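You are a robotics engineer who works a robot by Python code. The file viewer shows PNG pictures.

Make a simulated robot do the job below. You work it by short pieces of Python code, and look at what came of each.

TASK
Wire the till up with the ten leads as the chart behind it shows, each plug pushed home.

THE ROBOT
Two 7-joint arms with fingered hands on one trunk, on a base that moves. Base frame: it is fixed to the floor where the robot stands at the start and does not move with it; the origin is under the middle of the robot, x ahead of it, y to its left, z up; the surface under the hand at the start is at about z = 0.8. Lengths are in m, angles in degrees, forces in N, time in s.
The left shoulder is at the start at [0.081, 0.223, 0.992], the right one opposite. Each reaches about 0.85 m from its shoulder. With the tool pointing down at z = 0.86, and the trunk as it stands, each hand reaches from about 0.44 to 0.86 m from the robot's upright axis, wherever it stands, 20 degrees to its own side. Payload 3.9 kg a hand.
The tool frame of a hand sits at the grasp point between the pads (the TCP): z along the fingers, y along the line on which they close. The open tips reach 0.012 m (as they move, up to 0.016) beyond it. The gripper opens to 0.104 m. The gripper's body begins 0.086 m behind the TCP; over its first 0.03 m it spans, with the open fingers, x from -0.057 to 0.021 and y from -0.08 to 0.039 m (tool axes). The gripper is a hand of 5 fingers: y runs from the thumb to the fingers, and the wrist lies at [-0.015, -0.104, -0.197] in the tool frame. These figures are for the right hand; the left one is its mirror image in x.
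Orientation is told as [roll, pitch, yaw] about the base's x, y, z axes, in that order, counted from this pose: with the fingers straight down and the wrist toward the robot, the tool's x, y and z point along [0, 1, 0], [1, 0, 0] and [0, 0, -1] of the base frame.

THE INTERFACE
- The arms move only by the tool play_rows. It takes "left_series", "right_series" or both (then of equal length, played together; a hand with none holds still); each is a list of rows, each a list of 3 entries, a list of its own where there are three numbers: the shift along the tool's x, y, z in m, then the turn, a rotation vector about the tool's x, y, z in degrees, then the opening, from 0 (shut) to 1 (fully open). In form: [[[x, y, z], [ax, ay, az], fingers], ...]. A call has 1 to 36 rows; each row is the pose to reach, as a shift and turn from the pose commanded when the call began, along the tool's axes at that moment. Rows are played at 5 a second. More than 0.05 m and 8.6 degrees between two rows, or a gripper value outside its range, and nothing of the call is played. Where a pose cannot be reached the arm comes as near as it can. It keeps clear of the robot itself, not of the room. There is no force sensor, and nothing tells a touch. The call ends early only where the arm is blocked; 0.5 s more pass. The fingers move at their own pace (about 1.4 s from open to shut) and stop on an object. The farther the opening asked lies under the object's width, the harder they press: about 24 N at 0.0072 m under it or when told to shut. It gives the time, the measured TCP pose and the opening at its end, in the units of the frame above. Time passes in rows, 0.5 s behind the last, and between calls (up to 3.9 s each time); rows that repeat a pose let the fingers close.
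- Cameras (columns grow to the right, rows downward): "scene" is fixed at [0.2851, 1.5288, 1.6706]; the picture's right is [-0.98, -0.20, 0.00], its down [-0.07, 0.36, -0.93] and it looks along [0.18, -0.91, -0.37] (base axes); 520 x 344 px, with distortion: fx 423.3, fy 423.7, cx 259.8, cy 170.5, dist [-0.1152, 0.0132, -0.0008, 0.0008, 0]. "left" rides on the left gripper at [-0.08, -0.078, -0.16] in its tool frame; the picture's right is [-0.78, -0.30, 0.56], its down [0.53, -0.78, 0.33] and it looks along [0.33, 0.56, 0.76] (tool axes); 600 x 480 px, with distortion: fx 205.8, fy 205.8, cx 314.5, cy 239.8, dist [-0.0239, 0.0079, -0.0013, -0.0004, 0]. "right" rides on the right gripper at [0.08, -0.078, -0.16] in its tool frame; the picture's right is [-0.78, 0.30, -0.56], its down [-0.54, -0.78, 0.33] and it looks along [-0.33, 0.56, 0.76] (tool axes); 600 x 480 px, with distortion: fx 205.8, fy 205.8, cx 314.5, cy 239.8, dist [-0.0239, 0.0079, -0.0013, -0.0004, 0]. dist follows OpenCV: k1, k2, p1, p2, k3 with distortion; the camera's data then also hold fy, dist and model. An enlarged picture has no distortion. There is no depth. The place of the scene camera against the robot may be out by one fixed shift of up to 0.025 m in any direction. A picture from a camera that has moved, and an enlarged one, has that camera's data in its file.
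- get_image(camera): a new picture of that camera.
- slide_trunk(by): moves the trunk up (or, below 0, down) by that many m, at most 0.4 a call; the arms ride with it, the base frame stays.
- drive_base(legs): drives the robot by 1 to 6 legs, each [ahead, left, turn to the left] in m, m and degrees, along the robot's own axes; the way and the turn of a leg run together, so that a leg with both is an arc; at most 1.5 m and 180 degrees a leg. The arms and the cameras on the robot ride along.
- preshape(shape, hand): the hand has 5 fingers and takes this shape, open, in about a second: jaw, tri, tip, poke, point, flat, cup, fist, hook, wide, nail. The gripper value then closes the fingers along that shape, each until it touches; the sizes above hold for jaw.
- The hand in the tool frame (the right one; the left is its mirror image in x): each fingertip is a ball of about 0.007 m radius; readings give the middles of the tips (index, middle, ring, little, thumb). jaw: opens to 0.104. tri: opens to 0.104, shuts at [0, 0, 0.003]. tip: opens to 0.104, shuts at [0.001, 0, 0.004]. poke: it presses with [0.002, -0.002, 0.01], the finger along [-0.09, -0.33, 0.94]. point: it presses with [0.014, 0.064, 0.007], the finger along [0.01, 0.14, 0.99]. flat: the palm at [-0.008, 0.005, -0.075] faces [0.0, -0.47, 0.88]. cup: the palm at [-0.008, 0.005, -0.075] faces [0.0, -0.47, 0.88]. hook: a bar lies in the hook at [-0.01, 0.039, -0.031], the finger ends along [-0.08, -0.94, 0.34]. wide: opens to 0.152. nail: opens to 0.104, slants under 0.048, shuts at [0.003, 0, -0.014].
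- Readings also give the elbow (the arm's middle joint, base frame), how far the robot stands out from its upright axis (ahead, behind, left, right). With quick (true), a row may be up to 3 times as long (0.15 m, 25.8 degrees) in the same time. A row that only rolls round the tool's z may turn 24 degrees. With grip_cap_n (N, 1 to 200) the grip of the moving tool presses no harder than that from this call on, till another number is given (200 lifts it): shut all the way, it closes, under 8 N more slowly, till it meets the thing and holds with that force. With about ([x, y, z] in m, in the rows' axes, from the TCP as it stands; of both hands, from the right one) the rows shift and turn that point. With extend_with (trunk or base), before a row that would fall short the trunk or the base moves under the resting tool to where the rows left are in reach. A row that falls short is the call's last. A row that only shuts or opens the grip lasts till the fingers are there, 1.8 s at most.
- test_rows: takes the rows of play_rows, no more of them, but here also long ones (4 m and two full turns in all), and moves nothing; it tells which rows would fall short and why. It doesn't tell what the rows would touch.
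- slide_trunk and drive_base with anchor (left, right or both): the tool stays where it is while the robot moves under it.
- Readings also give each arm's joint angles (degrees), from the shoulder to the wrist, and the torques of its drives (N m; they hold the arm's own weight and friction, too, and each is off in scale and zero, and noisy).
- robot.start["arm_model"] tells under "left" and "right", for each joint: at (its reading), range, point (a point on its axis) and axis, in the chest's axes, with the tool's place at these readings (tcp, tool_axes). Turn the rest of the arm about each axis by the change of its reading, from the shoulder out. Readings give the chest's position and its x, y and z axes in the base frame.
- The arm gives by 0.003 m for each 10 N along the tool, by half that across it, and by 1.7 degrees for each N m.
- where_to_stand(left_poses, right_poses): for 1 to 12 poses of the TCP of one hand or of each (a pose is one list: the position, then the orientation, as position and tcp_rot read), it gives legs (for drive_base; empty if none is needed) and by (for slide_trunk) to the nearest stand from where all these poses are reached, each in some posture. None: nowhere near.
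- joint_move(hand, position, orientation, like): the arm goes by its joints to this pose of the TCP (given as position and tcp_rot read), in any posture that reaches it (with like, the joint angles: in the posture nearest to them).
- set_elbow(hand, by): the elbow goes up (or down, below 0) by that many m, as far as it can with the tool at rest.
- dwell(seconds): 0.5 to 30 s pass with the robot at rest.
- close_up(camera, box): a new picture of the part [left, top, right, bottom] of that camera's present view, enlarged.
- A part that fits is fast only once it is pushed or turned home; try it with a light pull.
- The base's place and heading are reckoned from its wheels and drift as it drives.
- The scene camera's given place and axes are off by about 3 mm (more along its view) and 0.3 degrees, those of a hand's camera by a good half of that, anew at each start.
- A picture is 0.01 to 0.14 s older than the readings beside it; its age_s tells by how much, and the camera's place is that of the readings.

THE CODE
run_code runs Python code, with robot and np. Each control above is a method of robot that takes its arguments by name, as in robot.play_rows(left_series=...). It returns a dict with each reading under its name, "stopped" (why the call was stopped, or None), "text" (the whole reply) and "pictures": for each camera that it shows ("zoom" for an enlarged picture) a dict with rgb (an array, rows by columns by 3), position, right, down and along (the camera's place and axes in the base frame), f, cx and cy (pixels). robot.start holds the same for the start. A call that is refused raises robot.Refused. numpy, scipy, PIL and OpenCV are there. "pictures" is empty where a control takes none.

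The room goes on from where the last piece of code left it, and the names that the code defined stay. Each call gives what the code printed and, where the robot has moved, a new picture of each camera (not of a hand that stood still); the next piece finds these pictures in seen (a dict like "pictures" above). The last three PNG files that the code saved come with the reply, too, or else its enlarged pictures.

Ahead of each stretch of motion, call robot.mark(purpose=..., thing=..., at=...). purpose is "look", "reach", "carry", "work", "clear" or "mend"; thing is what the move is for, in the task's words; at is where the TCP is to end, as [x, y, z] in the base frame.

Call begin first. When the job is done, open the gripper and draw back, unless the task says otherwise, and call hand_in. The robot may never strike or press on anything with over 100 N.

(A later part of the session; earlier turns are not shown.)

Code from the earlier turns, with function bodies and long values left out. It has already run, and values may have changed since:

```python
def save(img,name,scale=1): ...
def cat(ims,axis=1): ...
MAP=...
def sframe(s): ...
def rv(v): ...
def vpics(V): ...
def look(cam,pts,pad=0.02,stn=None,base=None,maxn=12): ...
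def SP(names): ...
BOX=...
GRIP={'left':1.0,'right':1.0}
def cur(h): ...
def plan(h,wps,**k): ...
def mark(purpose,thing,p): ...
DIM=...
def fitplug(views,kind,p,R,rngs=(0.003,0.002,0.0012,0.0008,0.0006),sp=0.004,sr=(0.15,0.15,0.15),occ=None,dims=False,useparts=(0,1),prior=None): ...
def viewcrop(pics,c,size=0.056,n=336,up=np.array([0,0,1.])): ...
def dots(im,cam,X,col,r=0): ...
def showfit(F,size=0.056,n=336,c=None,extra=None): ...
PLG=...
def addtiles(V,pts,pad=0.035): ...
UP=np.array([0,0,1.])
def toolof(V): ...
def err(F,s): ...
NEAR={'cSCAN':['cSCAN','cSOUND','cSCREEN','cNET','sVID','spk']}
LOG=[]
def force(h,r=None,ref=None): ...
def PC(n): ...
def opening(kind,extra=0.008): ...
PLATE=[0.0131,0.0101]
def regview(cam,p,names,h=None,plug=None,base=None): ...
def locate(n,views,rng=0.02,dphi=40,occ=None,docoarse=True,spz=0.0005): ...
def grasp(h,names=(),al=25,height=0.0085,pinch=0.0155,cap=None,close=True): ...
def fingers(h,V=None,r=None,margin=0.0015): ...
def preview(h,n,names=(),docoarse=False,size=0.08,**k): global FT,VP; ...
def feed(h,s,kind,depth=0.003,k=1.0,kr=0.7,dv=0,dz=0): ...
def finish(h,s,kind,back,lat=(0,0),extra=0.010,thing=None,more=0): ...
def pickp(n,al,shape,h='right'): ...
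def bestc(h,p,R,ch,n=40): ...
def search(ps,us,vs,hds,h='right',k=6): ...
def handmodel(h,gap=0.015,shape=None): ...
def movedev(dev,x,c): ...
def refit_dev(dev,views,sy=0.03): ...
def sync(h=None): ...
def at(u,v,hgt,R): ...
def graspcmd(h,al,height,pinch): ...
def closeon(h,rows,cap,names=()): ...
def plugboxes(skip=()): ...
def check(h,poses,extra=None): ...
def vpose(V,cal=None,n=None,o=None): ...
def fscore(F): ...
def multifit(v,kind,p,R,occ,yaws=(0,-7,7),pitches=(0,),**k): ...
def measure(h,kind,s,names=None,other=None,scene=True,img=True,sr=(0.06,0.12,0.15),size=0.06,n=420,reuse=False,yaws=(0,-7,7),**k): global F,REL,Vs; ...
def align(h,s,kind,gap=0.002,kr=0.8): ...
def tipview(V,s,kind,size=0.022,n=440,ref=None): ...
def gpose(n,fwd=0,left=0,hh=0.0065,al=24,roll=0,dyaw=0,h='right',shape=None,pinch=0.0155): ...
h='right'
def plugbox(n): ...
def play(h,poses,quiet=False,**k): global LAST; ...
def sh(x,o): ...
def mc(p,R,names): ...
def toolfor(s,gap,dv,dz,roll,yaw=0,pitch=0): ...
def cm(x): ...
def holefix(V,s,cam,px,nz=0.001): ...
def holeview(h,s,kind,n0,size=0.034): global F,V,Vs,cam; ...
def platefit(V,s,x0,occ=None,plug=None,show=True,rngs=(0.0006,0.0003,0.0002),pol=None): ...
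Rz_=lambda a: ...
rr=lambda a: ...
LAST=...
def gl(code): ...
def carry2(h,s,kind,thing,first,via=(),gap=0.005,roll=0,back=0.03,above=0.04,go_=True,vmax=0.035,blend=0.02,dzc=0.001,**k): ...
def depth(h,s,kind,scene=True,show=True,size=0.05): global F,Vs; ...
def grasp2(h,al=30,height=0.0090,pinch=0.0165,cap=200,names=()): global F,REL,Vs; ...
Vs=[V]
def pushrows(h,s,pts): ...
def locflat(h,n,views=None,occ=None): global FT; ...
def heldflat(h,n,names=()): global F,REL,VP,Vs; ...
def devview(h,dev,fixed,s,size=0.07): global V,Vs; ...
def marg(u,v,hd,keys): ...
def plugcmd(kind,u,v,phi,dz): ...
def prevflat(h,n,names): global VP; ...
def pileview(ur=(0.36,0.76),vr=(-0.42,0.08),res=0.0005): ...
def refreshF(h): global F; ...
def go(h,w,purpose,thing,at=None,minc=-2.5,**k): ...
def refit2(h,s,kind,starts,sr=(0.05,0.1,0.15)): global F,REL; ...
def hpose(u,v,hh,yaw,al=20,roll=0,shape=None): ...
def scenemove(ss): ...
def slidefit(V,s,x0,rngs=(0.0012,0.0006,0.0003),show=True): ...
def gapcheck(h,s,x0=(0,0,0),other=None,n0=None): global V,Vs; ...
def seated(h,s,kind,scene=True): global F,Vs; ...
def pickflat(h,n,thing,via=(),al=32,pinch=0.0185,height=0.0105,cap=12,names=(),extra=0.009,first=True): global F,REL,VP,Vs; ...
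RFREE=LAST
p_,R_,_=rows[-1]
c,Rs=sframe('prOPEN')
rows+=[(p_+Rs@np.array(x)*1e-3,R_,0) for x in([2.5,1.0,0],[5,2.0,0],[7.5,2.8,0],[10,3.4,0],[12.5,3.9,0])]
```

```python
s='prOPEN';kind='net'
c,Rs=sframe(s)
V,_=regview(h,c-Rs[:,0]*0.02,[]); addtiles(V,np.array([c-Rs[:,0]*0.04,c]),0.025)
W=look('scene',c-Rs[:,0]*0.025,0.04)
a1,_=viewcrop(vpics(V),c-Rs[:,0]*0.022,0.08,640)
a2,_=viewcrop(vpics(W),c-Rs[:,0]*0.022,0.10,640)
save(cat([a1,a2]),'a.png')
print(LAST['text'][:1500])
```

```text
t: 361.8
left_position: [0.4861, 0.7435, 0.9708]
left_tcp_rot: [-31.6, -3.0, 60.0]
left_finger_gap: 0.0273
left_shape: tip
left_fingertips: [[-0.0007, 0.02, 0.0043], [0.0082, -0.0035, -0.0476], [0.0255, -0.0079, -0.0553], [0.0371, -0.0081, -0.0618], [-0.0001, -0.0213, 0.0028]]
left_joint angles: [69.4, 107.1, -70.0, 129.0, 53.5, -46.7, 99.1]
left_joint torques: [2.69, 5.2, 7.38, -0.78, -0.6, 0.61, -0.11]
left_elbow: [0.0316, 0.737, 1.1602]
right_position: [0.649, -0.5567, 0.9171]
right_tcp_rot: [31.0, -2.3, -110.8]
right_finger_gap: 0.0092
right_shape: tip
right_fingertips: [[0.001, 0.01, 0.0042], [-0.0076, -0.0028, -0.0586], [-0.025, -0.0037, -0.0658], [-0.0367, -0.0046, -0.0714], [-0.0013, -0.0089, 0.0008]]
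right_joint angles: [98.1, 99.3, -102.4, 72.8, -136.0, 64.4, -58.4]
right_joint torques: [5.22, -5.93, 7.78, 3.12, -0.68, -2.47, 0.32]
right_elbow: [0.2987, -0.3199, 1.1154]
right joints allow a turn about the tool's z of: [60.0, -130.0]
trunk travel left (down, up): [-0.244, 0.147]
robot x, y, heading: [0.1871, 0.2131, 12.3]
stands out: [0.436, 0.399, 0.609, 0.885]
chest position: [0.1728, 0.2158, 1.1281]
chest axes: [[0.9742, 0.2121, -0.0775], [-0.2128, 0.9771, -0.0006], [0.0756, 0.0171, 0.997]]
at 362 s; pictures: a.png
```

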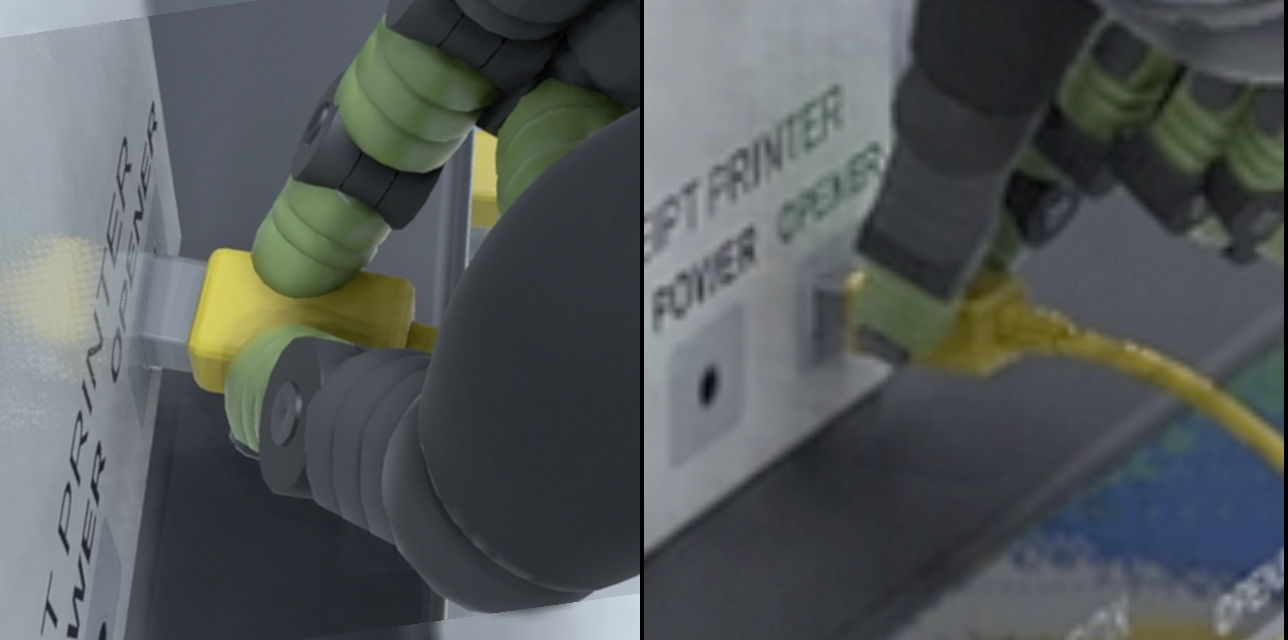

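```python
print('cam in socket frame',(Rs.T@(vpics(V)[0]['position']-c)*1000).round(1), 'n',V['n'])
tp,tR=toolof(V); print('tcp in socket',(Rs.T@(tp-c)*1000).round(1),'cmd',(Rs.T@(cur(h)[0]-c)*1000).round(1))
def boxpts(c0,R,x0,x1,w,hh,n=25):
    P=[]
    for a in (x0,x1):
        for t in np.linspace(-1,1,n):
            for sg in(-1,1): P+= [[a,t*w/2,sg*hh/2],[a,sg*w/2,t*hh/2]]
    for t in np.linspace(0,1,n):
        for s1 in(-1,1):
            for s2 in(-1,1): P.append([x0+(x1-x0)*t,s1*w/2,s2*hh/2])
    return c0+np.array(P)@R.T
a1,cm=viewcrop(vpics(V),c-Rs[:,0]*0.008,0.04,700)
a0=a1.copy()
dots(a1,cm,boxpts(c,Rs,0,0,0.0262,0.0202),(0,255,255))
dots(a1,cm,boxpts(c,Rs,0,-0.013,0.0118,0.0077),(255,0,0))
save(cat([a0,a1]),'a.png')
```

```text
cam in socket frame [-30.9  95.1 187.7] n [-6.65399276e-05  1.48087977e-03  4.61299516e-04  2.17695585e-04
  1.88715673e-03  2.49669031e-03]
tcp in socket [-22.2   5.4   9. ] cmd [-19.2   5.2   7.8]
at 362 s; pictures: a.png
```

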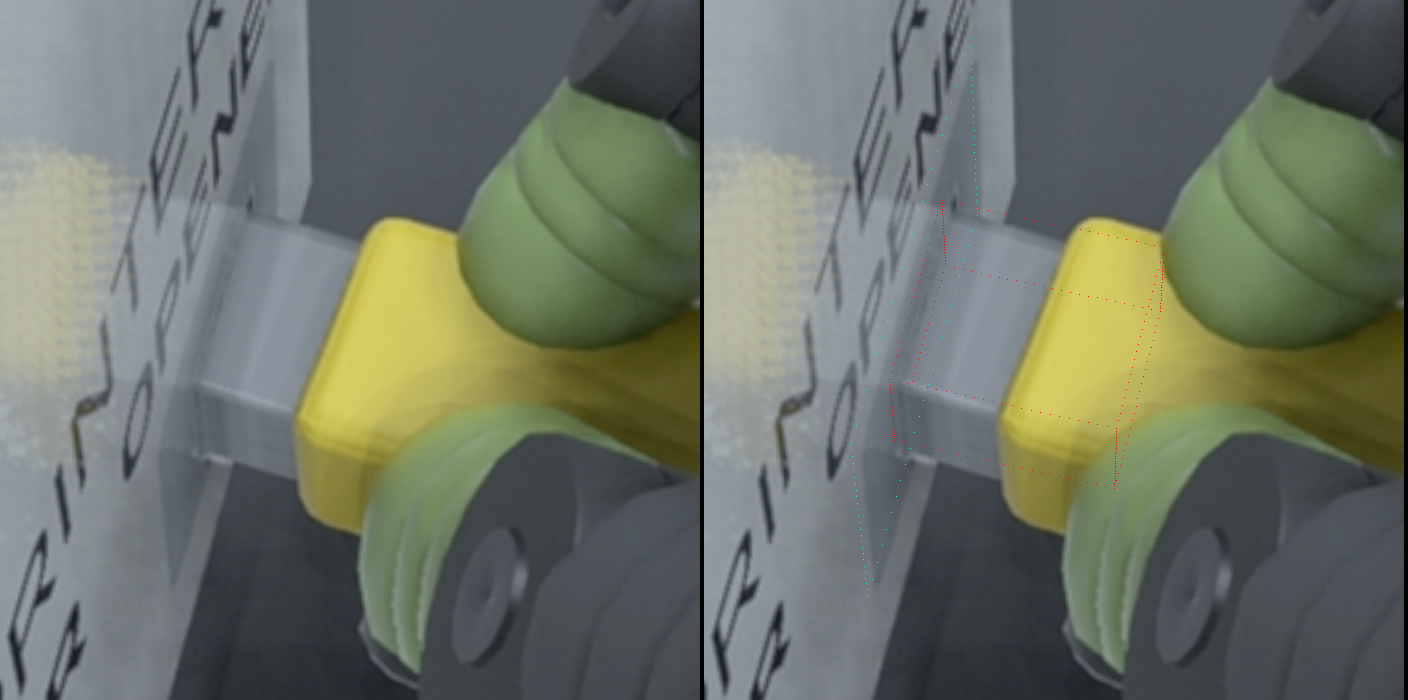

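```python
occ=fingers(h,V,margin=0.0008)
W=look('scene',c-Rs[:,0]*0.018,0.026)
res=[]
for y in(0,-4,-8):
  for pt in (0,-4,4):
    R_=Rs@rv(np.radians([0,pt,y])); p_=c-R_[:,0]*0.0068
    G=fitplug([vpics(V),vpics(W)],kind,p_,R_,occ=occ,sp=np.array([0.002,0.001,0.001]),sr=(0.06,0.08,0.1),useparts=(0,),rngs=(0.0012,0.0008,0.0006))
    print(y,pt,end=''); err(G,s); res.append(G)
G=max(res,key=lambda G:G['st'][0][0]/(0.03+G['st'][0][1]))
save(showfit(G,0.05,640,c=c-Rs[:,0]*0.015,extra=SP([s])),'a.png')
print([ (x[0],x[1]['t'] if 't' in x[1] else None) for x in LOG[-4:]])
for x in LOG[-5:]: print(x[1]['text'][:10].strip(), (Rs.T@(np.array(x[1]['right_position'])-c)*1000).round(1) , x[1]['right_finger_gap'], force(h,x[1],RFREE)[0])
```

```text
0 0  vs prOPEN tip [5.47 0.29 0.77] face -7.5 ypr [-6.   1.5  1.7] sd [0.06 0.13 0.25] [1.1 0.7 0.4] [(71, 0.04), (59, 0.46)]
0 -4  vs prOPEN tip [5.48 0.29 0.76] face -7.4 ypr [-6.   1.4  1.8] sd [0.06 0.13 0.25] [1.2 0.7 0.4] [(71, 0.05), (57, 0.38)]
0 4  vs prOPEN tip [5.46 0.28 0.72] face -7.5 ypr [-6.1  1.6  1.5] sd [0.06 0.13 0.24] [1.1 0.7 0.4] [(71, 0.05), (61, 0.58)]
-4 0  vs prOPEN tip [5.47 0.31 0.79] face -7.5 ypr [-6.   1.4  1.7] sd [0.06 0.13 0.25] [1.1 0.7 0.4] [(71, 0.05), (60, 0.5)]
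-4 -4  vs prOPEN tip [5.47 0.29 0.77] face -7.5 ypr [-6.   1.4  1.8] sd [0.06 0.14 0.25] [1.2 0.7 0.5] [(71, 0.05), (58, 0.46)]
-4 4  vs prOPEN tip [5.45 0.26 0.71] face -7.5 ypr [-6.2  1.7  1.6] sd [0.06 0.14 0.25] [1.2 0.7 0.5] [(70, 0.04), (62, 0.7)]
-8 0  vs prOPEN tip [5.48 0.32 0.82] face -7.4 ypr [-6.   1.4  1.7] sd [0.06 0.13 0.25] [1.1 0.7 0.4] [(71, 0.04), (60, 0.51)]
-8 -4  vs prOPEN tip [5.66 0.11 0.91] face -7.3 ypr [-5.6 -0.5  3.9] sd [0.08 0.17 0.29] [1.9 1.  0.6] [(67, 0.04), (36, 0.71)]
-8 4  vs prOPEN tip [5.47 0.33 0.83] face -7.5 ypr [-6.   1.4  1.5] sd [0.06 0.14 0.25] [1.2 0.7 0.4] [(70, 0.05), (62, 0.7)]
[('right', 353.1), ('right', 356.8), ('right', 359.6), ('right', 361.8)]
t: 351.5
l [-60.1 -76.5 -76.9] 0.01 [-1.1  1.8 -1.1]
t: 353.1
l [-63.6 -76.2 -76.6] 0.0255 [ 1.7 -0.8 -1.2]
t: 356.8
l [-131.    27.9  -94. ] 0.0112 [ 2.1 -0.8 -1.2]
t: 359.6
l [-38.9  -2.2   8.4] 0.0102 [0. 0. 0.]
t: 361.8
l [-26.3   0.3   9.7] 0.0092 [13.   0.7 -1.4]
at 362 s; pictures: a.png
```

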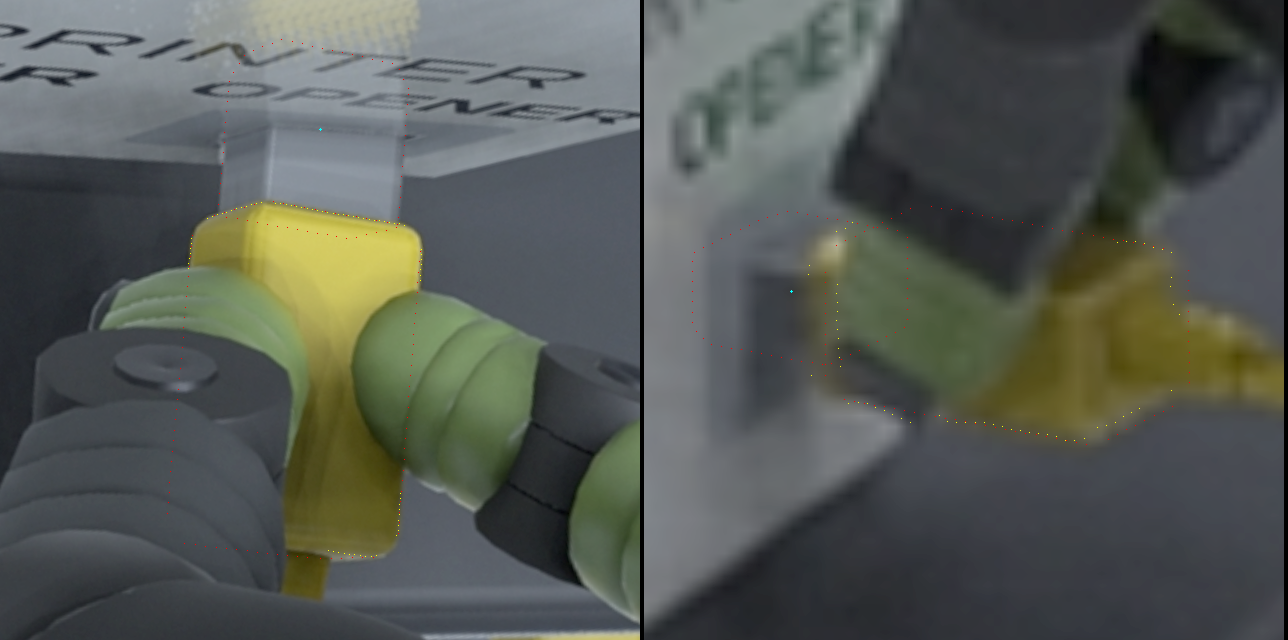

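```python
F=res[0]
tp,tR=toolof(V)
for r_,nm in((LAST,'now'),(RFREE,'free')):
    T_=np.array(r_['right_fingertips']); print(nm,T_[[0,4]])
T_=np.array(LAST['right_fingertips'])
for i,nm in((0,'index'),(4,'thumb')):
    X=tp+tR@T_[i]; print(nm,'socket',(Rs.T@(X-c)*1000).round(1),'plug',(F['R'].T@(X-F['p'])*1000).round(1))
print('tool axes in socket',(Rs.T@tR).round(3)); print((Rs.T@cur(h)[1]).round(3))
print(BOX)
```

```text
now [[ 0.001   0.01    0.0042]
 [-0.0013 -0.0089  0.0008]]
free [[ 0.002   0.0121  0.0034]
 [ 0.0011 -0.0124  0.0024]]
index socket [-20.1  -5.    6.4] plug [-12.   -7.8   5.2]
thumb socket [-22.1  14.2   7.4] plug [-16.   11.1   5.5]
tool axes in socket [[ 0.854 -0.09   0.512]
 [-0.057 -0.995 -0.079]
 [ 0.517  0.038 -0.855]]
[[ 0.853 -0.086  0.515]
 [-0.055 -0.996 -0.075]
 [ 0.52   0.036 -0.854]]
{'comp': (array([0.86165, 0.2763 , 0.8388 ]), array([[1., 0., 0.],
       [0., 1., 0.],
       [0., 0., 1.]]), array([0.09925, 0.1365 , 0.035  ])), 'stand': (array([0.88592537, 0.28207339, 0.9075    ]), array([[ 0.99840155,  0.05651853,  0.        ],
       [-0.05651853,  0.99840155,  0.        ],
       [ 0.        ,  0.        ,  1.        ]]), array([0.0495, 0.0675, 0.0337])), 'mon': (array([0.9058934 , 0.28094302, 1.0412    ]), array([[ 0.99840155,  0.05651853,  0.        ],
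       [-0.05651853,  0.99840155,  0.        ],
       [ 0.        ,  0.        ,  1.        ]]), array([0.0125, 0.1305, 0.09  ])), 'router': (array([0.9112, 0.0568, 0.835 ]), array([[1., 0., 0.],
       [0., 1., 0.],
       [0., 0., 1.]]), array([0.042 , 0.057 , 0.0312])), 'ant1': (array([0.9527, 0.0998, 0.9237]), array([[1., 0., 0.],
       [0., 1., 0.],
       [0., 0., 1.]]), array([0.0075, 0.01  , 0.0575])), 'ant2': (array([0.9527, 0.0143, 0.9237]), array([[1., 0., 0.],
       [0., 1., 0.],
       [0., 0., 1.]]), array([0.0075, 0.0095, 0.0575])), 'psu': (array([ 0.91024104, -0.10941504,  0.8375    ]), array([[ 0.99997407,  0.00720119,  0.        ],
       [-0.00720119,  0.99997407,  0.        ],
       [ 0.        ,  0.        ,  1.        ]]), array([0.062 , 0.0875, 0.0337])), 'cash': (array([ 0.8624, -0.3562,  0.844 ]), array([[1., 0., 0.],
       [0., 1., 0.],
       [0., 0., 1.]]), array([0.1065, 0.135 , 0.0402])), 'printer': (array([ 0.8844, -0.3277,  0.9427]), array([[1., 0., 0.],
       [0., 1., 0.],
       [0., 0., 1.]]), array([0.0845, 0.0685, 0.0585])), 'scanner': (array([0.80729691, 0.57146638, 0.86745   ]), array([[ 0.97667228,  0.21473533,  0.        ],
       [-0.21473533,  0.97667228, -0.        ],
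       [-0.        ,  0.        ,  1.        ]]), array([0.043  , 0.038  , 0.06855])), 'speaker': (array([0.94569419, 0.50615576, 0.8485    ]), array([[ 0.99990252, -0.01396218,  0.        ],
       [ 0.01396218,  0.99990252,  0.        ],
       [ 0.        ,  0.        ,  1.        ]]), array([0.0332, 0.035 , 0.0447])), 'panel': (array([0.9864, 0.0638, 1.1525]), array([[1., 0., 0.],
       [0., 1., 0.],
       [0., 0., 1.]]), array([0.0125, 0.595 , 0.3487])), 'table': (array([0.6614 , 0.0613 , 0.77005]), array([[1., 0., 0.],
       [0., 1., 0.],
       [0., 0., 1.]]), array([0.3375 , 0.5925 , 0.02885]))}
at 362 s; pictures: none, as the robot has not moved
```

```python
cp,cR=cur(h); e0=Rs.T@(cp-c)*1000; op=opening('net',0.008)
pts=[(-23.5,3.6,7.8,0),(-25.0,2.4,7.6,op),(-25.5,1.6,7.2,op),(-27.5,0.9,5.0,op),(-29.8,0.5,2.0,op)]
rows=[(c+Rs@np.array(x[:3])*1e-3,cR,x[3]) for x in pts]
mark('mend','yellow plug in printer OPENER: take it lower and farther back',rows[-1][0])
play(h,rows); RFREE=LAST
im=seated(h,s,kind)
print(LAST['right_fingertips'])
```

```text
right t 363.9 at [ 768.1 -368.   909. ] err [-0.1  0.2 -0.4] [-0.  -0.1 -0.2] gap 24.8 idx [ 0.2 18.5  3.9] th [ -0.1 -18.8   1.2] q [97, 101, -103, 74, -136, 63, -58] 
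   F [-5.7  4.9  2.4]
  vs prOPEN tip [13.07  0.42  2.  ] face 0.1 ypr [-1.2 -4.9  2.5] sd [0.1  0.16 0.28] [0.9 1.3 0.7] [(120, 0.05), (39, 0.27)]
[[0.0002, 0.0185, 0.0039], [-0.0084, -0.0046, -0.0495], [-0.0248, -0.0074, -0.0576], [-0.0354, -0.0098, -0.0642], [-0.0001, -0.0188, 0.0012]]
at 364 s; pictures: scene, right, 1538_zoom.png, 1539_zoom.png, 1541_zoom.png
```

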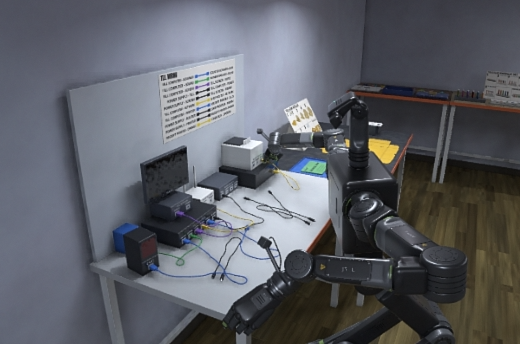

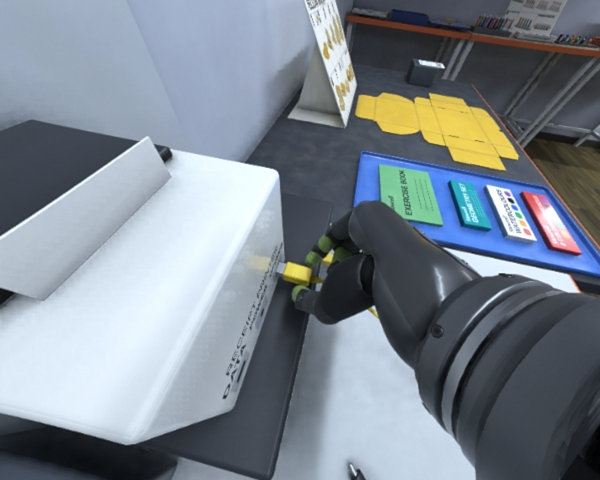

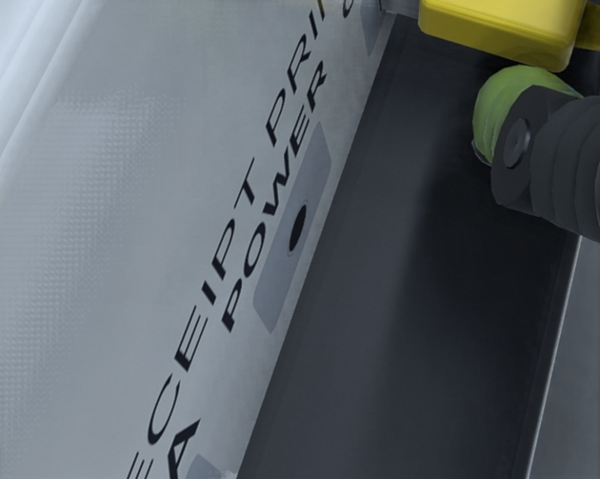

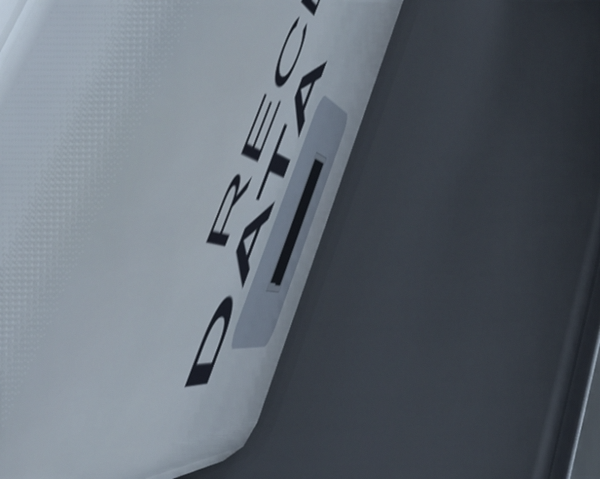

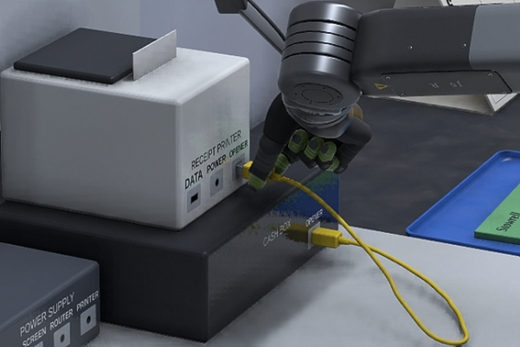

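```python
def halfin(h,s,kind,d0,show=True,size=0.06):
    global F,Vs,V
    c,Rs=sframe(s); V,_=regview(h,c-Rs[:,0]*0.018,[x for x in NEAR[s] if x!=s]); Vs=[V]; occ=fingers(h,V,margin=0.0008); W=look('scene',c-Rs[:,0]*0.018,0.026); res=[]
    for dd in d0:
      for y,pt in((0,0),(-4,-3),(4,-3)):
        R_=Rs@rv(np.radians([0,pt,y])); p_=c+R_[:,0]*dd*1e-3
        res.append(fitplug([vpics(V),vpics(W)],kind,p_,R_,occ=occ,sp=np.array([0.002,0.001,0.001]),sr=(0.06,0.08,0.1),useparts=(0,),rngs=(0.0012,0.0008,0.0006)))
    F=max(res,key=lambda G:G['st'][0][0]/(0.03+G['st'][0][1])); err(F,s)
    tp,tR=toolof(V); T_=np.array(LAST[h+'_fingertips'])
    for i,nm in((0,'index'),(4,'thumb')): print('  ',nm,'on plug',(F['R'].T@(tp+tR@T_[i]-F['p'])*1000).round(1))
    if show: save(showfit(F,size,560,c=c-Rs[:,0]*0.017,extra=SP([s])),'a.png')
halfin(h,s,kind,(-7.5,-9))
```

```text
vs prOPEN tip [6.   0.31 1.04] face -7.0 ypr [-2.  -3.8  3.2] sd [0.05 0.1  0.19] [0.9 0.6 0.4] [(150, 0.03), (40, 0.11)]
   index on plug [-22.6 -19.3   1.6]
   thumb on plug [-22.2  18.    0.3]
at 364 s; pictures: a.png
```

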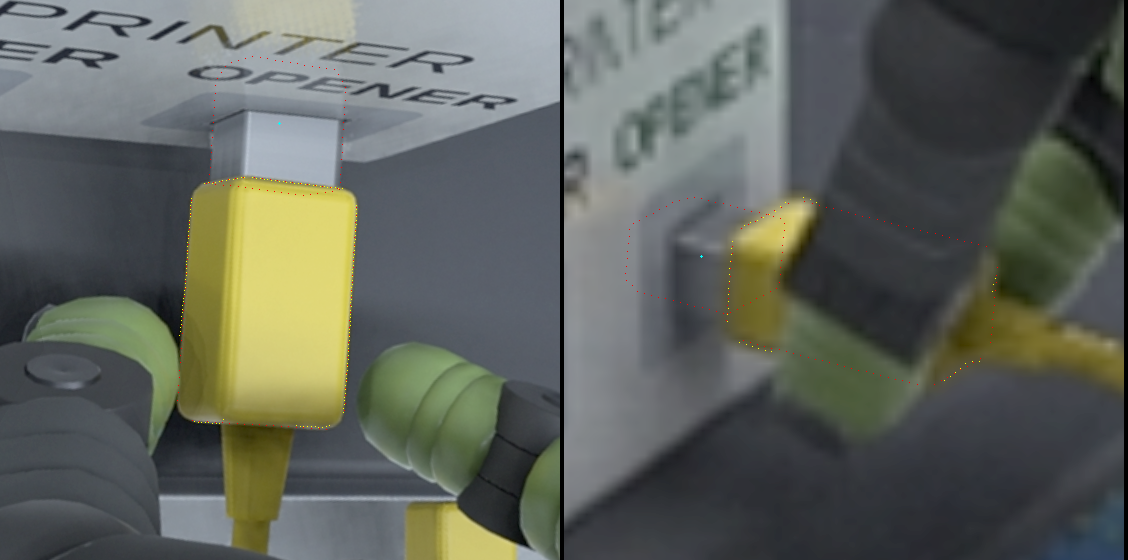

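```python
cp,cR=cur(h); mark('work','push the yellow plug home in printer OPENER',cp+Rs[:,0]*0.014)
p1=cp+Rs@np.array([1.8,-0.3,-0.3])*1e-3
rows=[(p1,cR,GRIP[h]),(p1,cR,0)]+[(p1+Rs@np.array(x)*1e-3,cR,0) for x in([2.5,0,0.3],[5,0.3,0.6],[7.5,0.8,0.8],[10,1.5,0.8],[12,2.2,0.8])]
play(h,rows,grip_cap_n=200); print(force(h,LAST,RFREE)[0])
```

```text
right t 366.2 at [ 775.2 -369.4  910.2] err [-6.7 -3.1  0.3] [-0.1  0.5 -0.8] gap 7.6 idx [ 1.  12.1  3.6] th [ -4.  -11.1   1.8] q [97, 99, -103, 71, -135, 63, -58] 
   F [9.1 5.  1.9]
[14.6  0.2 -0.3]
at 366 s; pictures: scene, right
```

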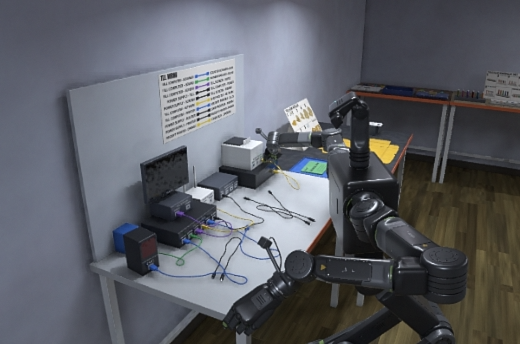

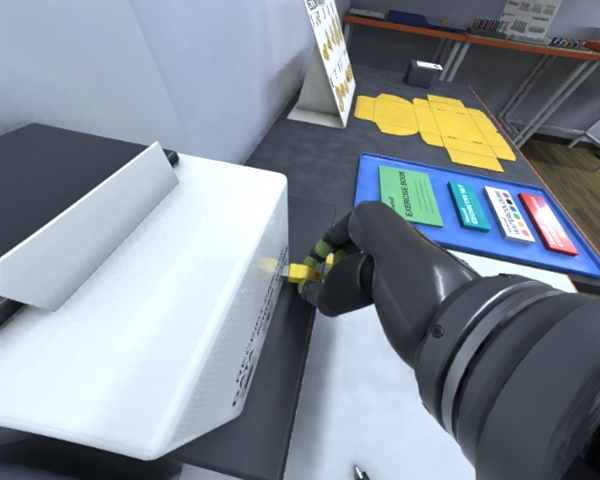

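```python
halfin(h,s,kind,(0,-2,-4))
```

```text
vs prOPEN tip [7.44 0.96 1.06] face -5.5 ypr [ 6.7 -3.1  3.5] sd [0.05 0.11 0.2 ] [1.2 0.7 0.4] [(107, 0.03), (38, 0.13)]
   index on plug [-19.4 -10.4   2.1]
   thumb on plug [-19.7  13.1  -1.3]
at 366 s; pictures: a.png
```

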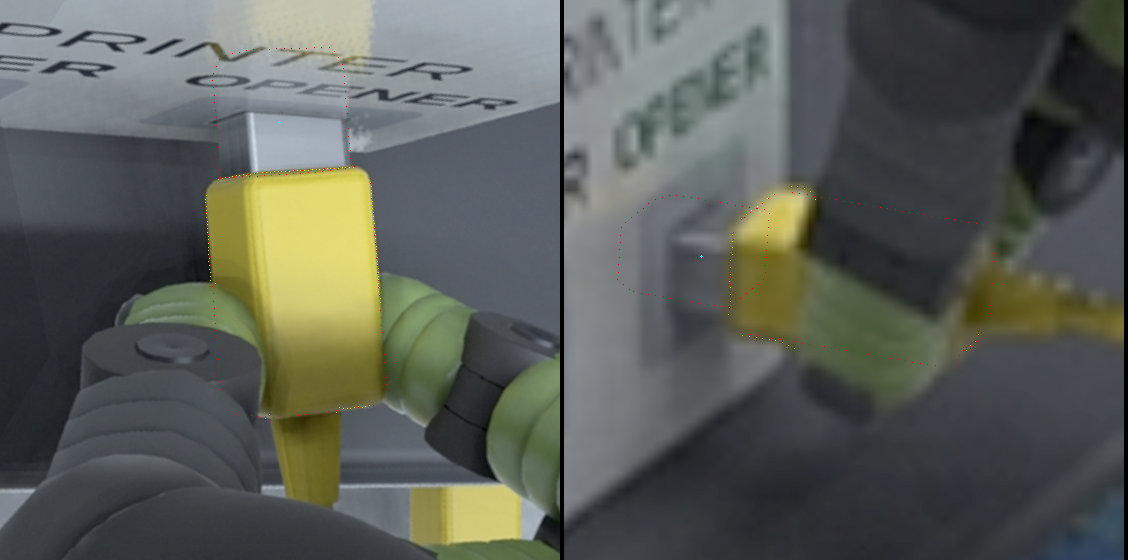

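```python
rows=pushrows(h,s,[[0.4,1,0.4],[0.8,2,0.8],[1.4,2.8,1.0],[2.0,3.5,1.0],[2.6,3.8,1.0]])
play(h,rows); print(force(h,LAST,RFREE)[0])
```

```text
right t 367.4 at [ 779.4 -365.5  911.7] err [-5.1 -3.   0.8] [-0.2  0.6 -0.8] gap 7.2 idx [ 1.2 14.1  3.5] th [ -0.8 -10.7   1.4] q [97, 98, -102, 71, -135, 63, -58] 
   F [7.9 6.1 1.8]
[13.4  1.4 -0.4]
at 367 s; pictures: scene, right
```

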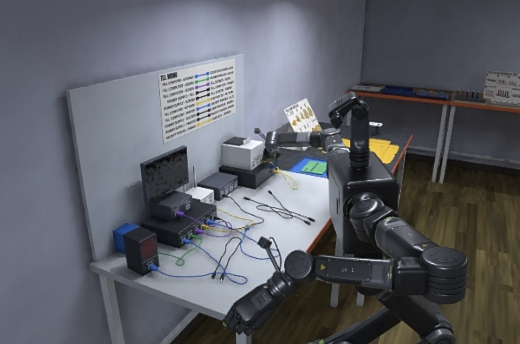

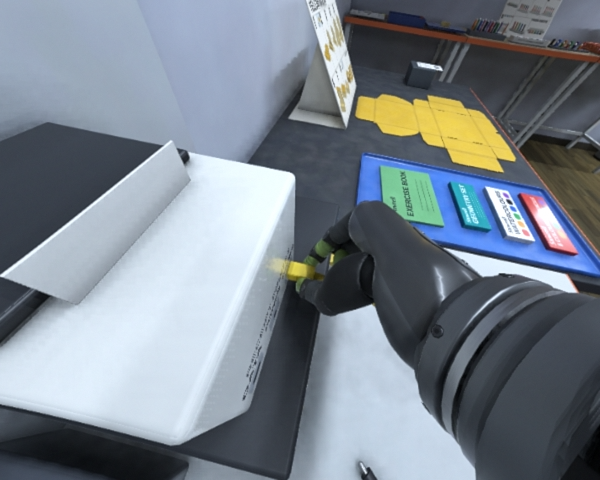

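```python
halfin(h,s,kind,(0,-2,-4,-6))
addtiles(V,SP(['prPOW']),0.025); x,im=slidefit(V,'prPOW',[0,0,0],rngs=(0.002,0.0012,0.0006,0.0003))
```

```text
vs prOPEN tip [13.24  0.82  1.14] face 0.2 ypr [ 0.6 -1.1  2.4] sd [0.04 0.13 0.23] [1.1 0.5 0.3] [(117, 0.04), (40, 0.27)]
   index on plug [-19.4 -11.9   1.7]
   thumb on plug [-19.4  13.1   0.5]
  plate prPOW [ 0.47 -0.03] 0.23 res 0.017 99
at 367 s; pictures: a.png
```

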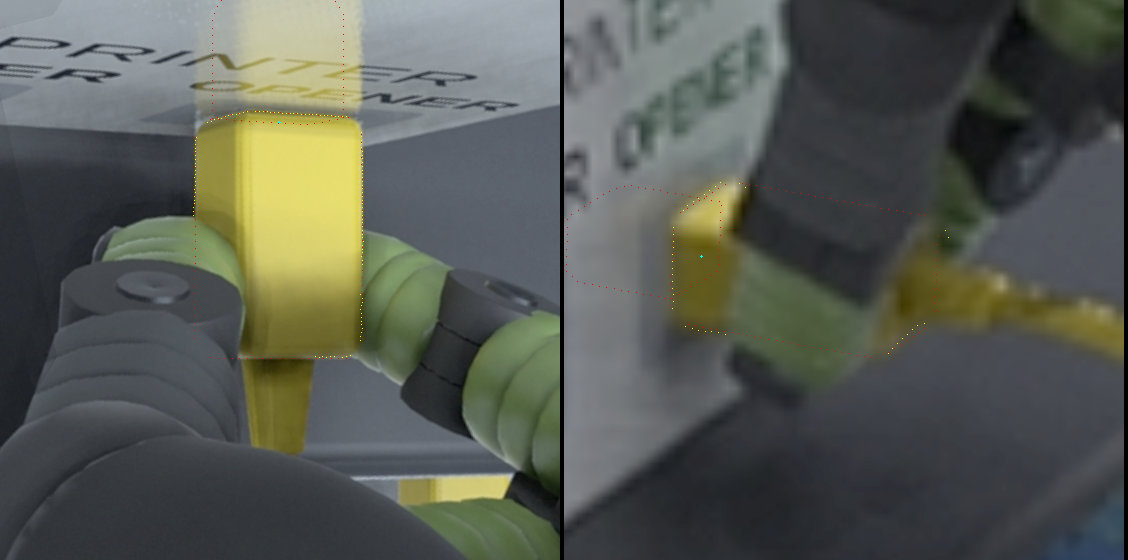

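```python
finish(h,s,kind,8.5,(-4,-0.3),0.010,thing='printer OPENER',more=1.5)
```

```text
right t 368.6 at [ 777.6 -365.7  910.2] err [ 1.6  0.8 -0.4] [-0.   0.1 -0.3] gap 7.2 idx [ 0.7 11.7  4. ] th [  1.1 -11.4   2.8] q [96, 99, -102, 72, -136, 63, -58] 
   F [-4.4  6.3  4.4]
right t 370.2 at [ 776.8 -367.   912. ] err [ 0.8 -0.5  1.4] [-0.1 -0.1 -0.1] gap 26.0 idx [ 0.8 20.5  4.7] th [  1.1 -20.9   2.7] q [97, 99, -102, 72, -136, 62, -58] 
   F [-5.7  3.8  2.1]
  pull was [1.2 2.5 2.3] push was [13.3  2.5 -0. ]
at 370 s; pictures: scene, right
```

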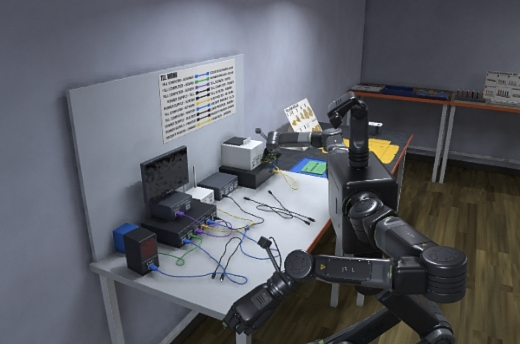

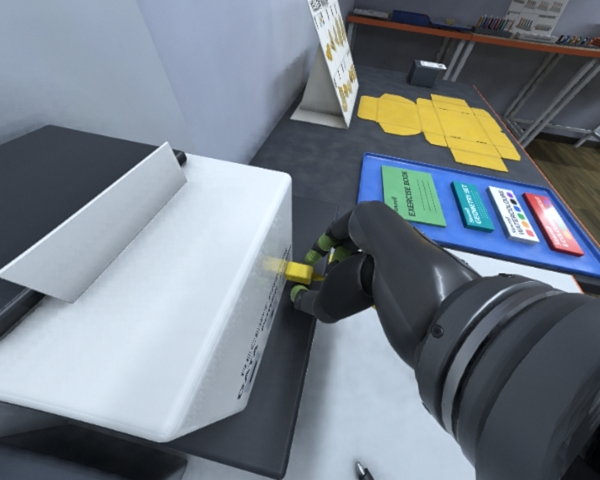

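```python
halfin(h,s,kind,(0,-2))
addtiles(V,SP(['prPOW','prDATA']),0.025); x,im=slidefit(V,'prPOW',[0,0,0],rngs=(0.002,0.0012,0.0006,0.0003)); x2,im=slidefit(V,'prDATA',[0,0,0],rngs=(0.002,0.0012,0.0006,0.0003))
print(PLG)
```

```text
vs prOPEN tip [13.12  0.96  1.54] face 0.1 ypr [ 0.2 -0.6  4.1] sd [0.05 0.14 0.27] [1.  0.6 0.4] [(169, 0.06), (35, 0.17)]
   index on plug [-21.4 -19.    1.6]
   thumb on plug [-18.3  22.3  -0.9]
  plate prPOW [ 0.48 -0.03] 0.22 res 0.019 100
  plate prDATA [ 1.18 -0.44] 0.24 res 0.025 67
{'B2a': ('usb', np.float64(0.7179), np.float64(0.1278), 0), 'B2b': ('usb', np.float64(0.7214752593660136), np.float64(0.08829563324172301), np.float64(0.580460634636072)), 'B1a': ('usb', 0.605, 0.155, -70), 'B1b': ('usb', np.float64(0.5861711943811853), np.float64(0.12060658396190838), np.float64(-58.46814265153292)), 'K1a': ('bar', np.float64(0.66392327614031), np.float64(0.2438134382223074), np.float64(-74.09091793651184)), 'K1b': ('bar', np.float64(0.6517322965264398), np.float64(0.26427676764101204), np.float64(-53.52772357146926)), 'Ga': ('aud', np.float64(0.6828401095648903), np.float64(0.01602967368310735), np.float64(4.741652858420922)), 'Gb': ('aud', np.float64(0.7019107908641468), np.float64(0.028496345705892254), -72.3), 'Y1a': ('net', 0.6252, -0.0835, -6.5), 'Y1b': ('net', np.float64(0.643343319503574), np.float64(-0.11104912047521837), np.float64(-79.95357681797984)), 'Pa': ('hdmi', np.float64(0.6492394147309499), np.float64(-0.20867700284320695), np.float64(-11.500245577766878)), 'Pb': ('hdmi', 0.6672, -0.1105, -88), 'Y2a': ('net', np.float64(0.6758118962759129), np.float64(-0.33452034278959303), np.float64(21.652169732181815)), 'Y2b': ('net', np.float64(0.6865861468094695), np.float64(-0.3718888165289818), np.float64(16.75794550456795)),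 'K2a': ('bar', np.float64(0.5509000000000001), np.float64(0.5068), 104), 'K2b': ('bar', np.float64(0.5129), np.float64(0.4958), 104), 'K3a': ('bar', 0.414, 0.004, 132), 'K3b': ('bar', 0.381, -0.028, 138), 'K4a': ('bar', 0.741, -0.102, -8), 'K4b': ('bar', 0.7135, -0.108, -4), 'Gx': ('aud', 0.68, 0.06, -90), 'Pt': ('hdmi', 0.385, -0.4, -100), 'Pr': ('hdmi', 0.6, -0.11, -105)}
at 370 s; pictures: a.png
```

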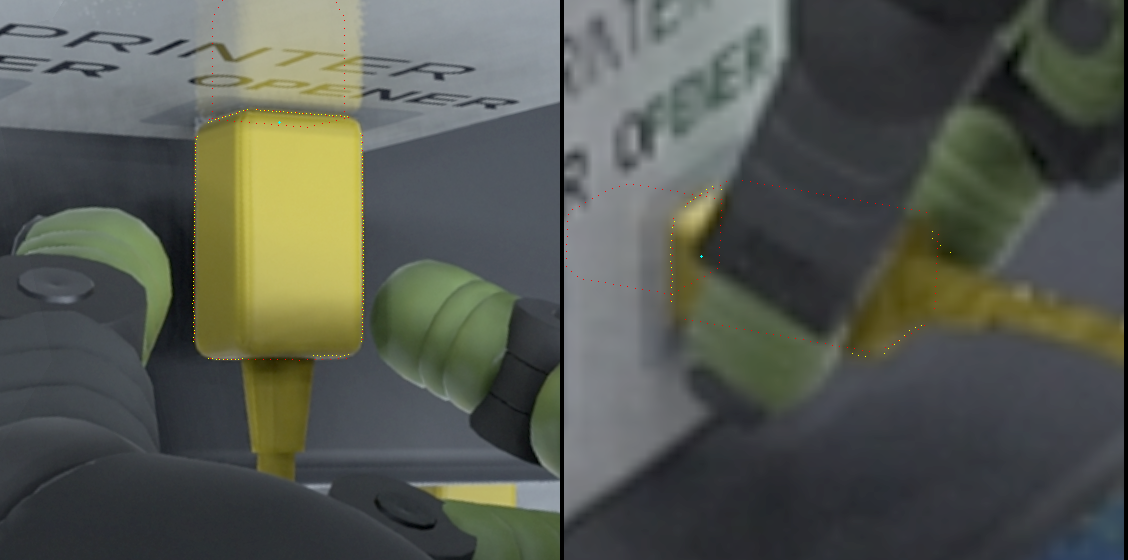

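```python
W,im=pileview((0.34,0.86),(-0.42,0.10),0.0005)
PLG['K4b']=('bar',0.675,-0.22,-48);PLG['K4a']=('bar',0.742,-0.095,-8);PLG['K3a']=('bar',0.393,0.003,145);PLG['K3b']=('bar',0.387,-0.035,155)
ims=[]
for n in('K4b','K4a','K3a','K3b'):
    Wn=look('scene',PC(n),0.04); G=locate(n,[vpics(Wn)],rng=0.015,dphi=25); ims.append(showfit(G,0.08,300))
save(im,'a.png'); save(cat(ims),'b.png')
```

```text
K4b score 0.70 centre [ 673.8 -216.9  805.1] ypr [-43.2   1.5  -0.1] [(90, 0.22)]
K4a score 0.62 centre [742.7 -98.9 804.9] ypr [-12.2   0.8  -0.1] [(119, 0.27)]
K3a score 0.68 centre [392.8   1.2 804.6] ypr [ 1.5e+02 -1.0e+00  1.0e-01] [(118, 0.27)]
K3b score 0.67 centre [387.7 -35.9 804.6] ypr [ 1.575e+02 -9.000e-01 -1.000e-01] [(121, 0.23)]
at 370 s; pictures: a.png, b.png
```

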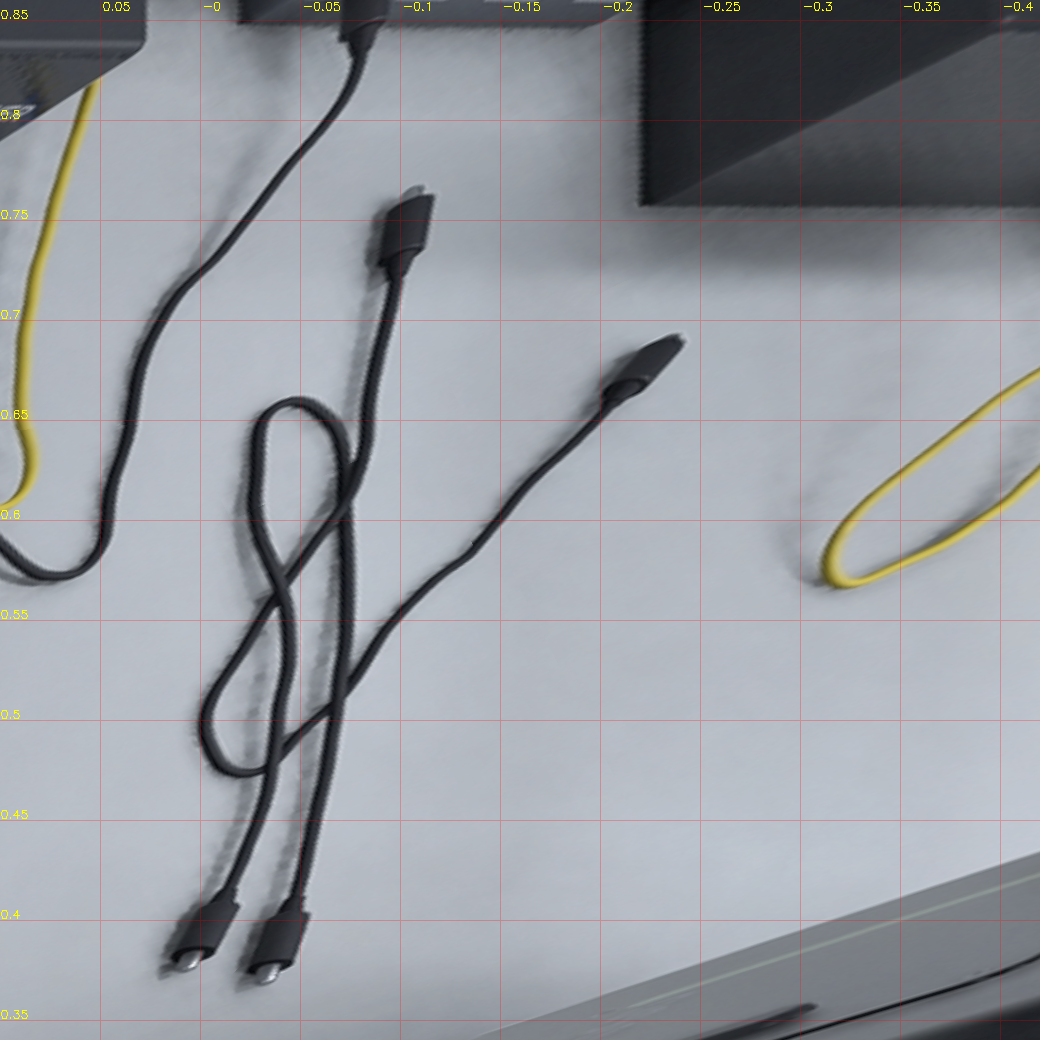

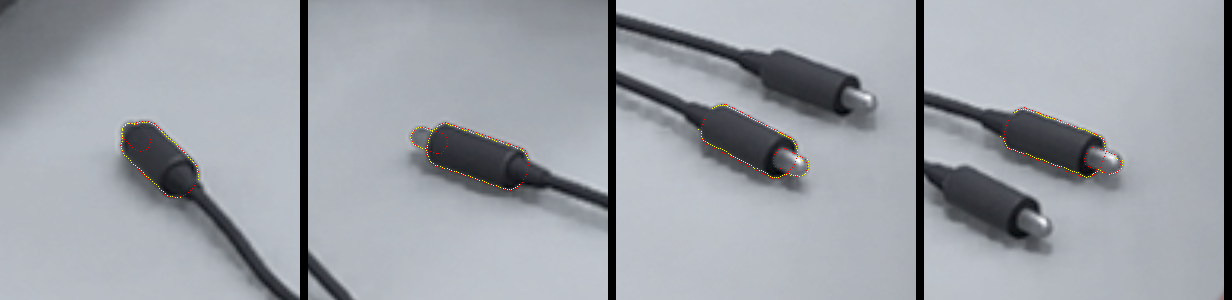

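```python
n='K4b'; cp,cR=cur(h)
w=[(cp-cR[:,2]*0.016+UP*0.022,cR,GRIP[h]),gpose(n,0,0,0.10,shape='nail',dyaw=15)+(0.3,),gpose(n,0,0,0.060,shape='nail')+(0.3,)]
r=go(h,w,'reach','black lead for printer POWER',at=gpose(n,shape='nail')[0],blend=0.03)
if r is True:
    LAST=robot.preshape(shape='nail',hand=h); GRIP[h]=1.0
    g=opening('bar',0.010)
    play(h,plan(h,[gpose(n,0,0,0.028)+(g,)],vmax=0.012)+[gpose(n,0,0,0.028)+(g,)])
```

```text
11 rows; min clear ((16.9, 'boot_prOPEN', 'index'), 2) end (35.2, 'table', 'thumb') | every row is in reach
right t 372.8 at [ 675.2 -216.2  845.4] err [0.5 1.7 0.6] [-0.3 -0.  -0.1] gap 30.6 idx [ 0.3 21.9  3.7] th [  0.5 -24.4   1.8] q [93, 90, -107, 93, -121, 104, -7] 
   F [-1.8  2.9  1.5]
right t 375.8 at [ 675.2 -215.6  814.1] err [0.4 2.2 1.3] [-0.2  0.1 -0.1] gap 24.6 idx [  2.9  18.  -13.8] th [  3.5 -21.8 -15.1] q [90, 87, -111, 90, -120, 97, -3] 
   F [-1.5  2.2  0.9]
at 376 s; pictures: scene, right
```

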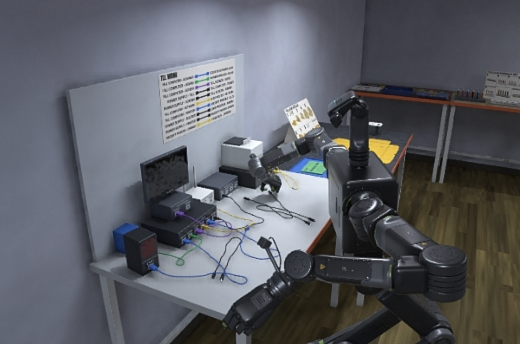

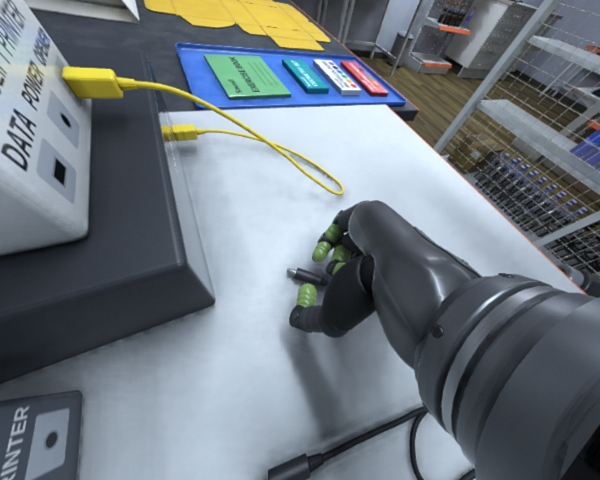

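```python
save(preview(h,n,['prPOW','prDATA','pPRN','pROUTER']),'a.png'); print(LAST['right_fingertips'],LAST['right_finger_gap'])
```

```text
['prPOW', 'prDATA', 'pPRN'] [1.2 1.3 0.4]
K4b score 1.00 centre [ 673.9 -216.9  804.6] ypr [-42.2  -0.4   0. ] [(185, 0.03)]
[[0.0029, 0.018, -0.0138], [-0.0093, -0.0043, -0.0478], [-0.0254, -0.0065, -0.0554], [-0.036, -0.0085, -0.0623], [0.0035, -0.0218, -0.0151]] 0.0246
at 376 s; pictures: a.png
```

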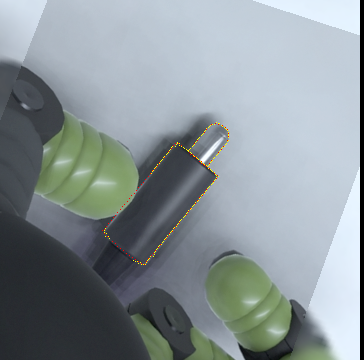

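```python
save(grasp(h,['prPOW','prDATA','pPRN'],al=24,height=0.0064,pinch=0.0165,cap=8),'a.png'); print(LAST['right_fingertips'],LAST['right_finger_gap'])
```

```text
move [ -2.3  -1.1 -21.9]
right t 377.6 at [ 673.6 -217.6  793.3] err [1.1 1.3 2.3] [ 0.  -0.2 -0.2] gap 13.0 idx [  3.6  11.8 -14. ] th [  2.9 -13.9 -14.6] q [87, 87, -112, 90, -120, 93, -2] 
   F [-1.8  2.  -2.2]
  dF [-0.3 -0.3 -3.3]
bar [ 682.8 -228.   804. ] ypr [-42.6  -0.4   0. ] sd [0.18 0.15 0.47] [0.6 0.6 0.3] [(151, 0.03)] [25.6 11.9 11.9  9.5  5.4  5.4]
  in hand [16.4  0.3 -5. ] tool z 792.7
[[0.0036, 0.0118, -0.014], [-0.0093, -0.0043, -0.0478], [-0.0254, -0.0065, -0.0554], [-0.036, -0.0085, -0.0623], [0.0029, -0.0139, -0.0146]] 0.013
at 378 s; pictures: scene, right, a.png
```

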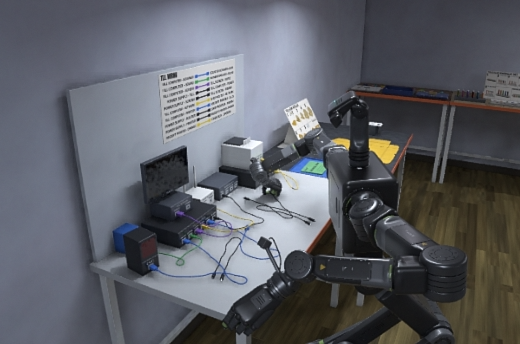

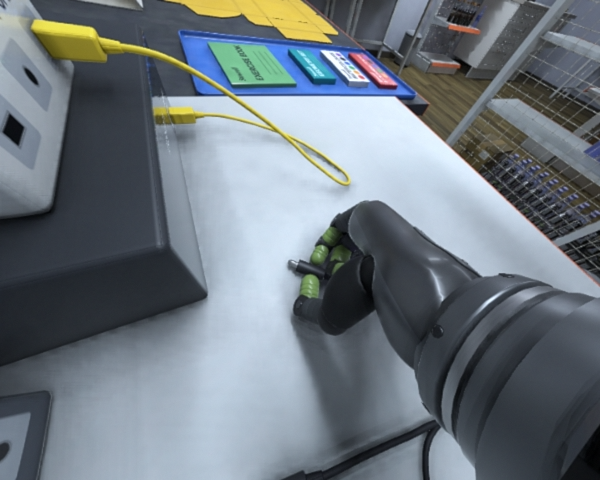

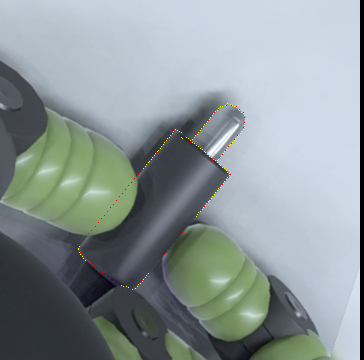

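```python
s='prPOW';kind='bar'
r=carry2(h,s,kind,'black lead to printer POWER',first=[(0,0,0.012),(0,0,0.04)],via=[(0.705,-0.275,0.895,0.6)],gap=0.004,above=0.010,back=0.032,vmax=0.03,blend=0.015,grip_cap_n=10); print(r is True)
```

```text
13 rows; min clear ((3.3, 'plug_prOPEN', 'index'), 12) end (3.3, 'plug_prOPEN', 'index') | every row is in reach
right t 380.6 at [ 770.2 -325.   895.8] err [-0.4  0.1  0.3] [ 0.1  0.3 -0.3] gap 6.8 idx [  3.9   9.2 -14.3] th [  2.3 -13.3 -15.8] q [97, 98, -102, 76, -130, 67, -66] 
   F [-4.   3.6  1.4]
True
at 381 s; pictures: scene, right
```

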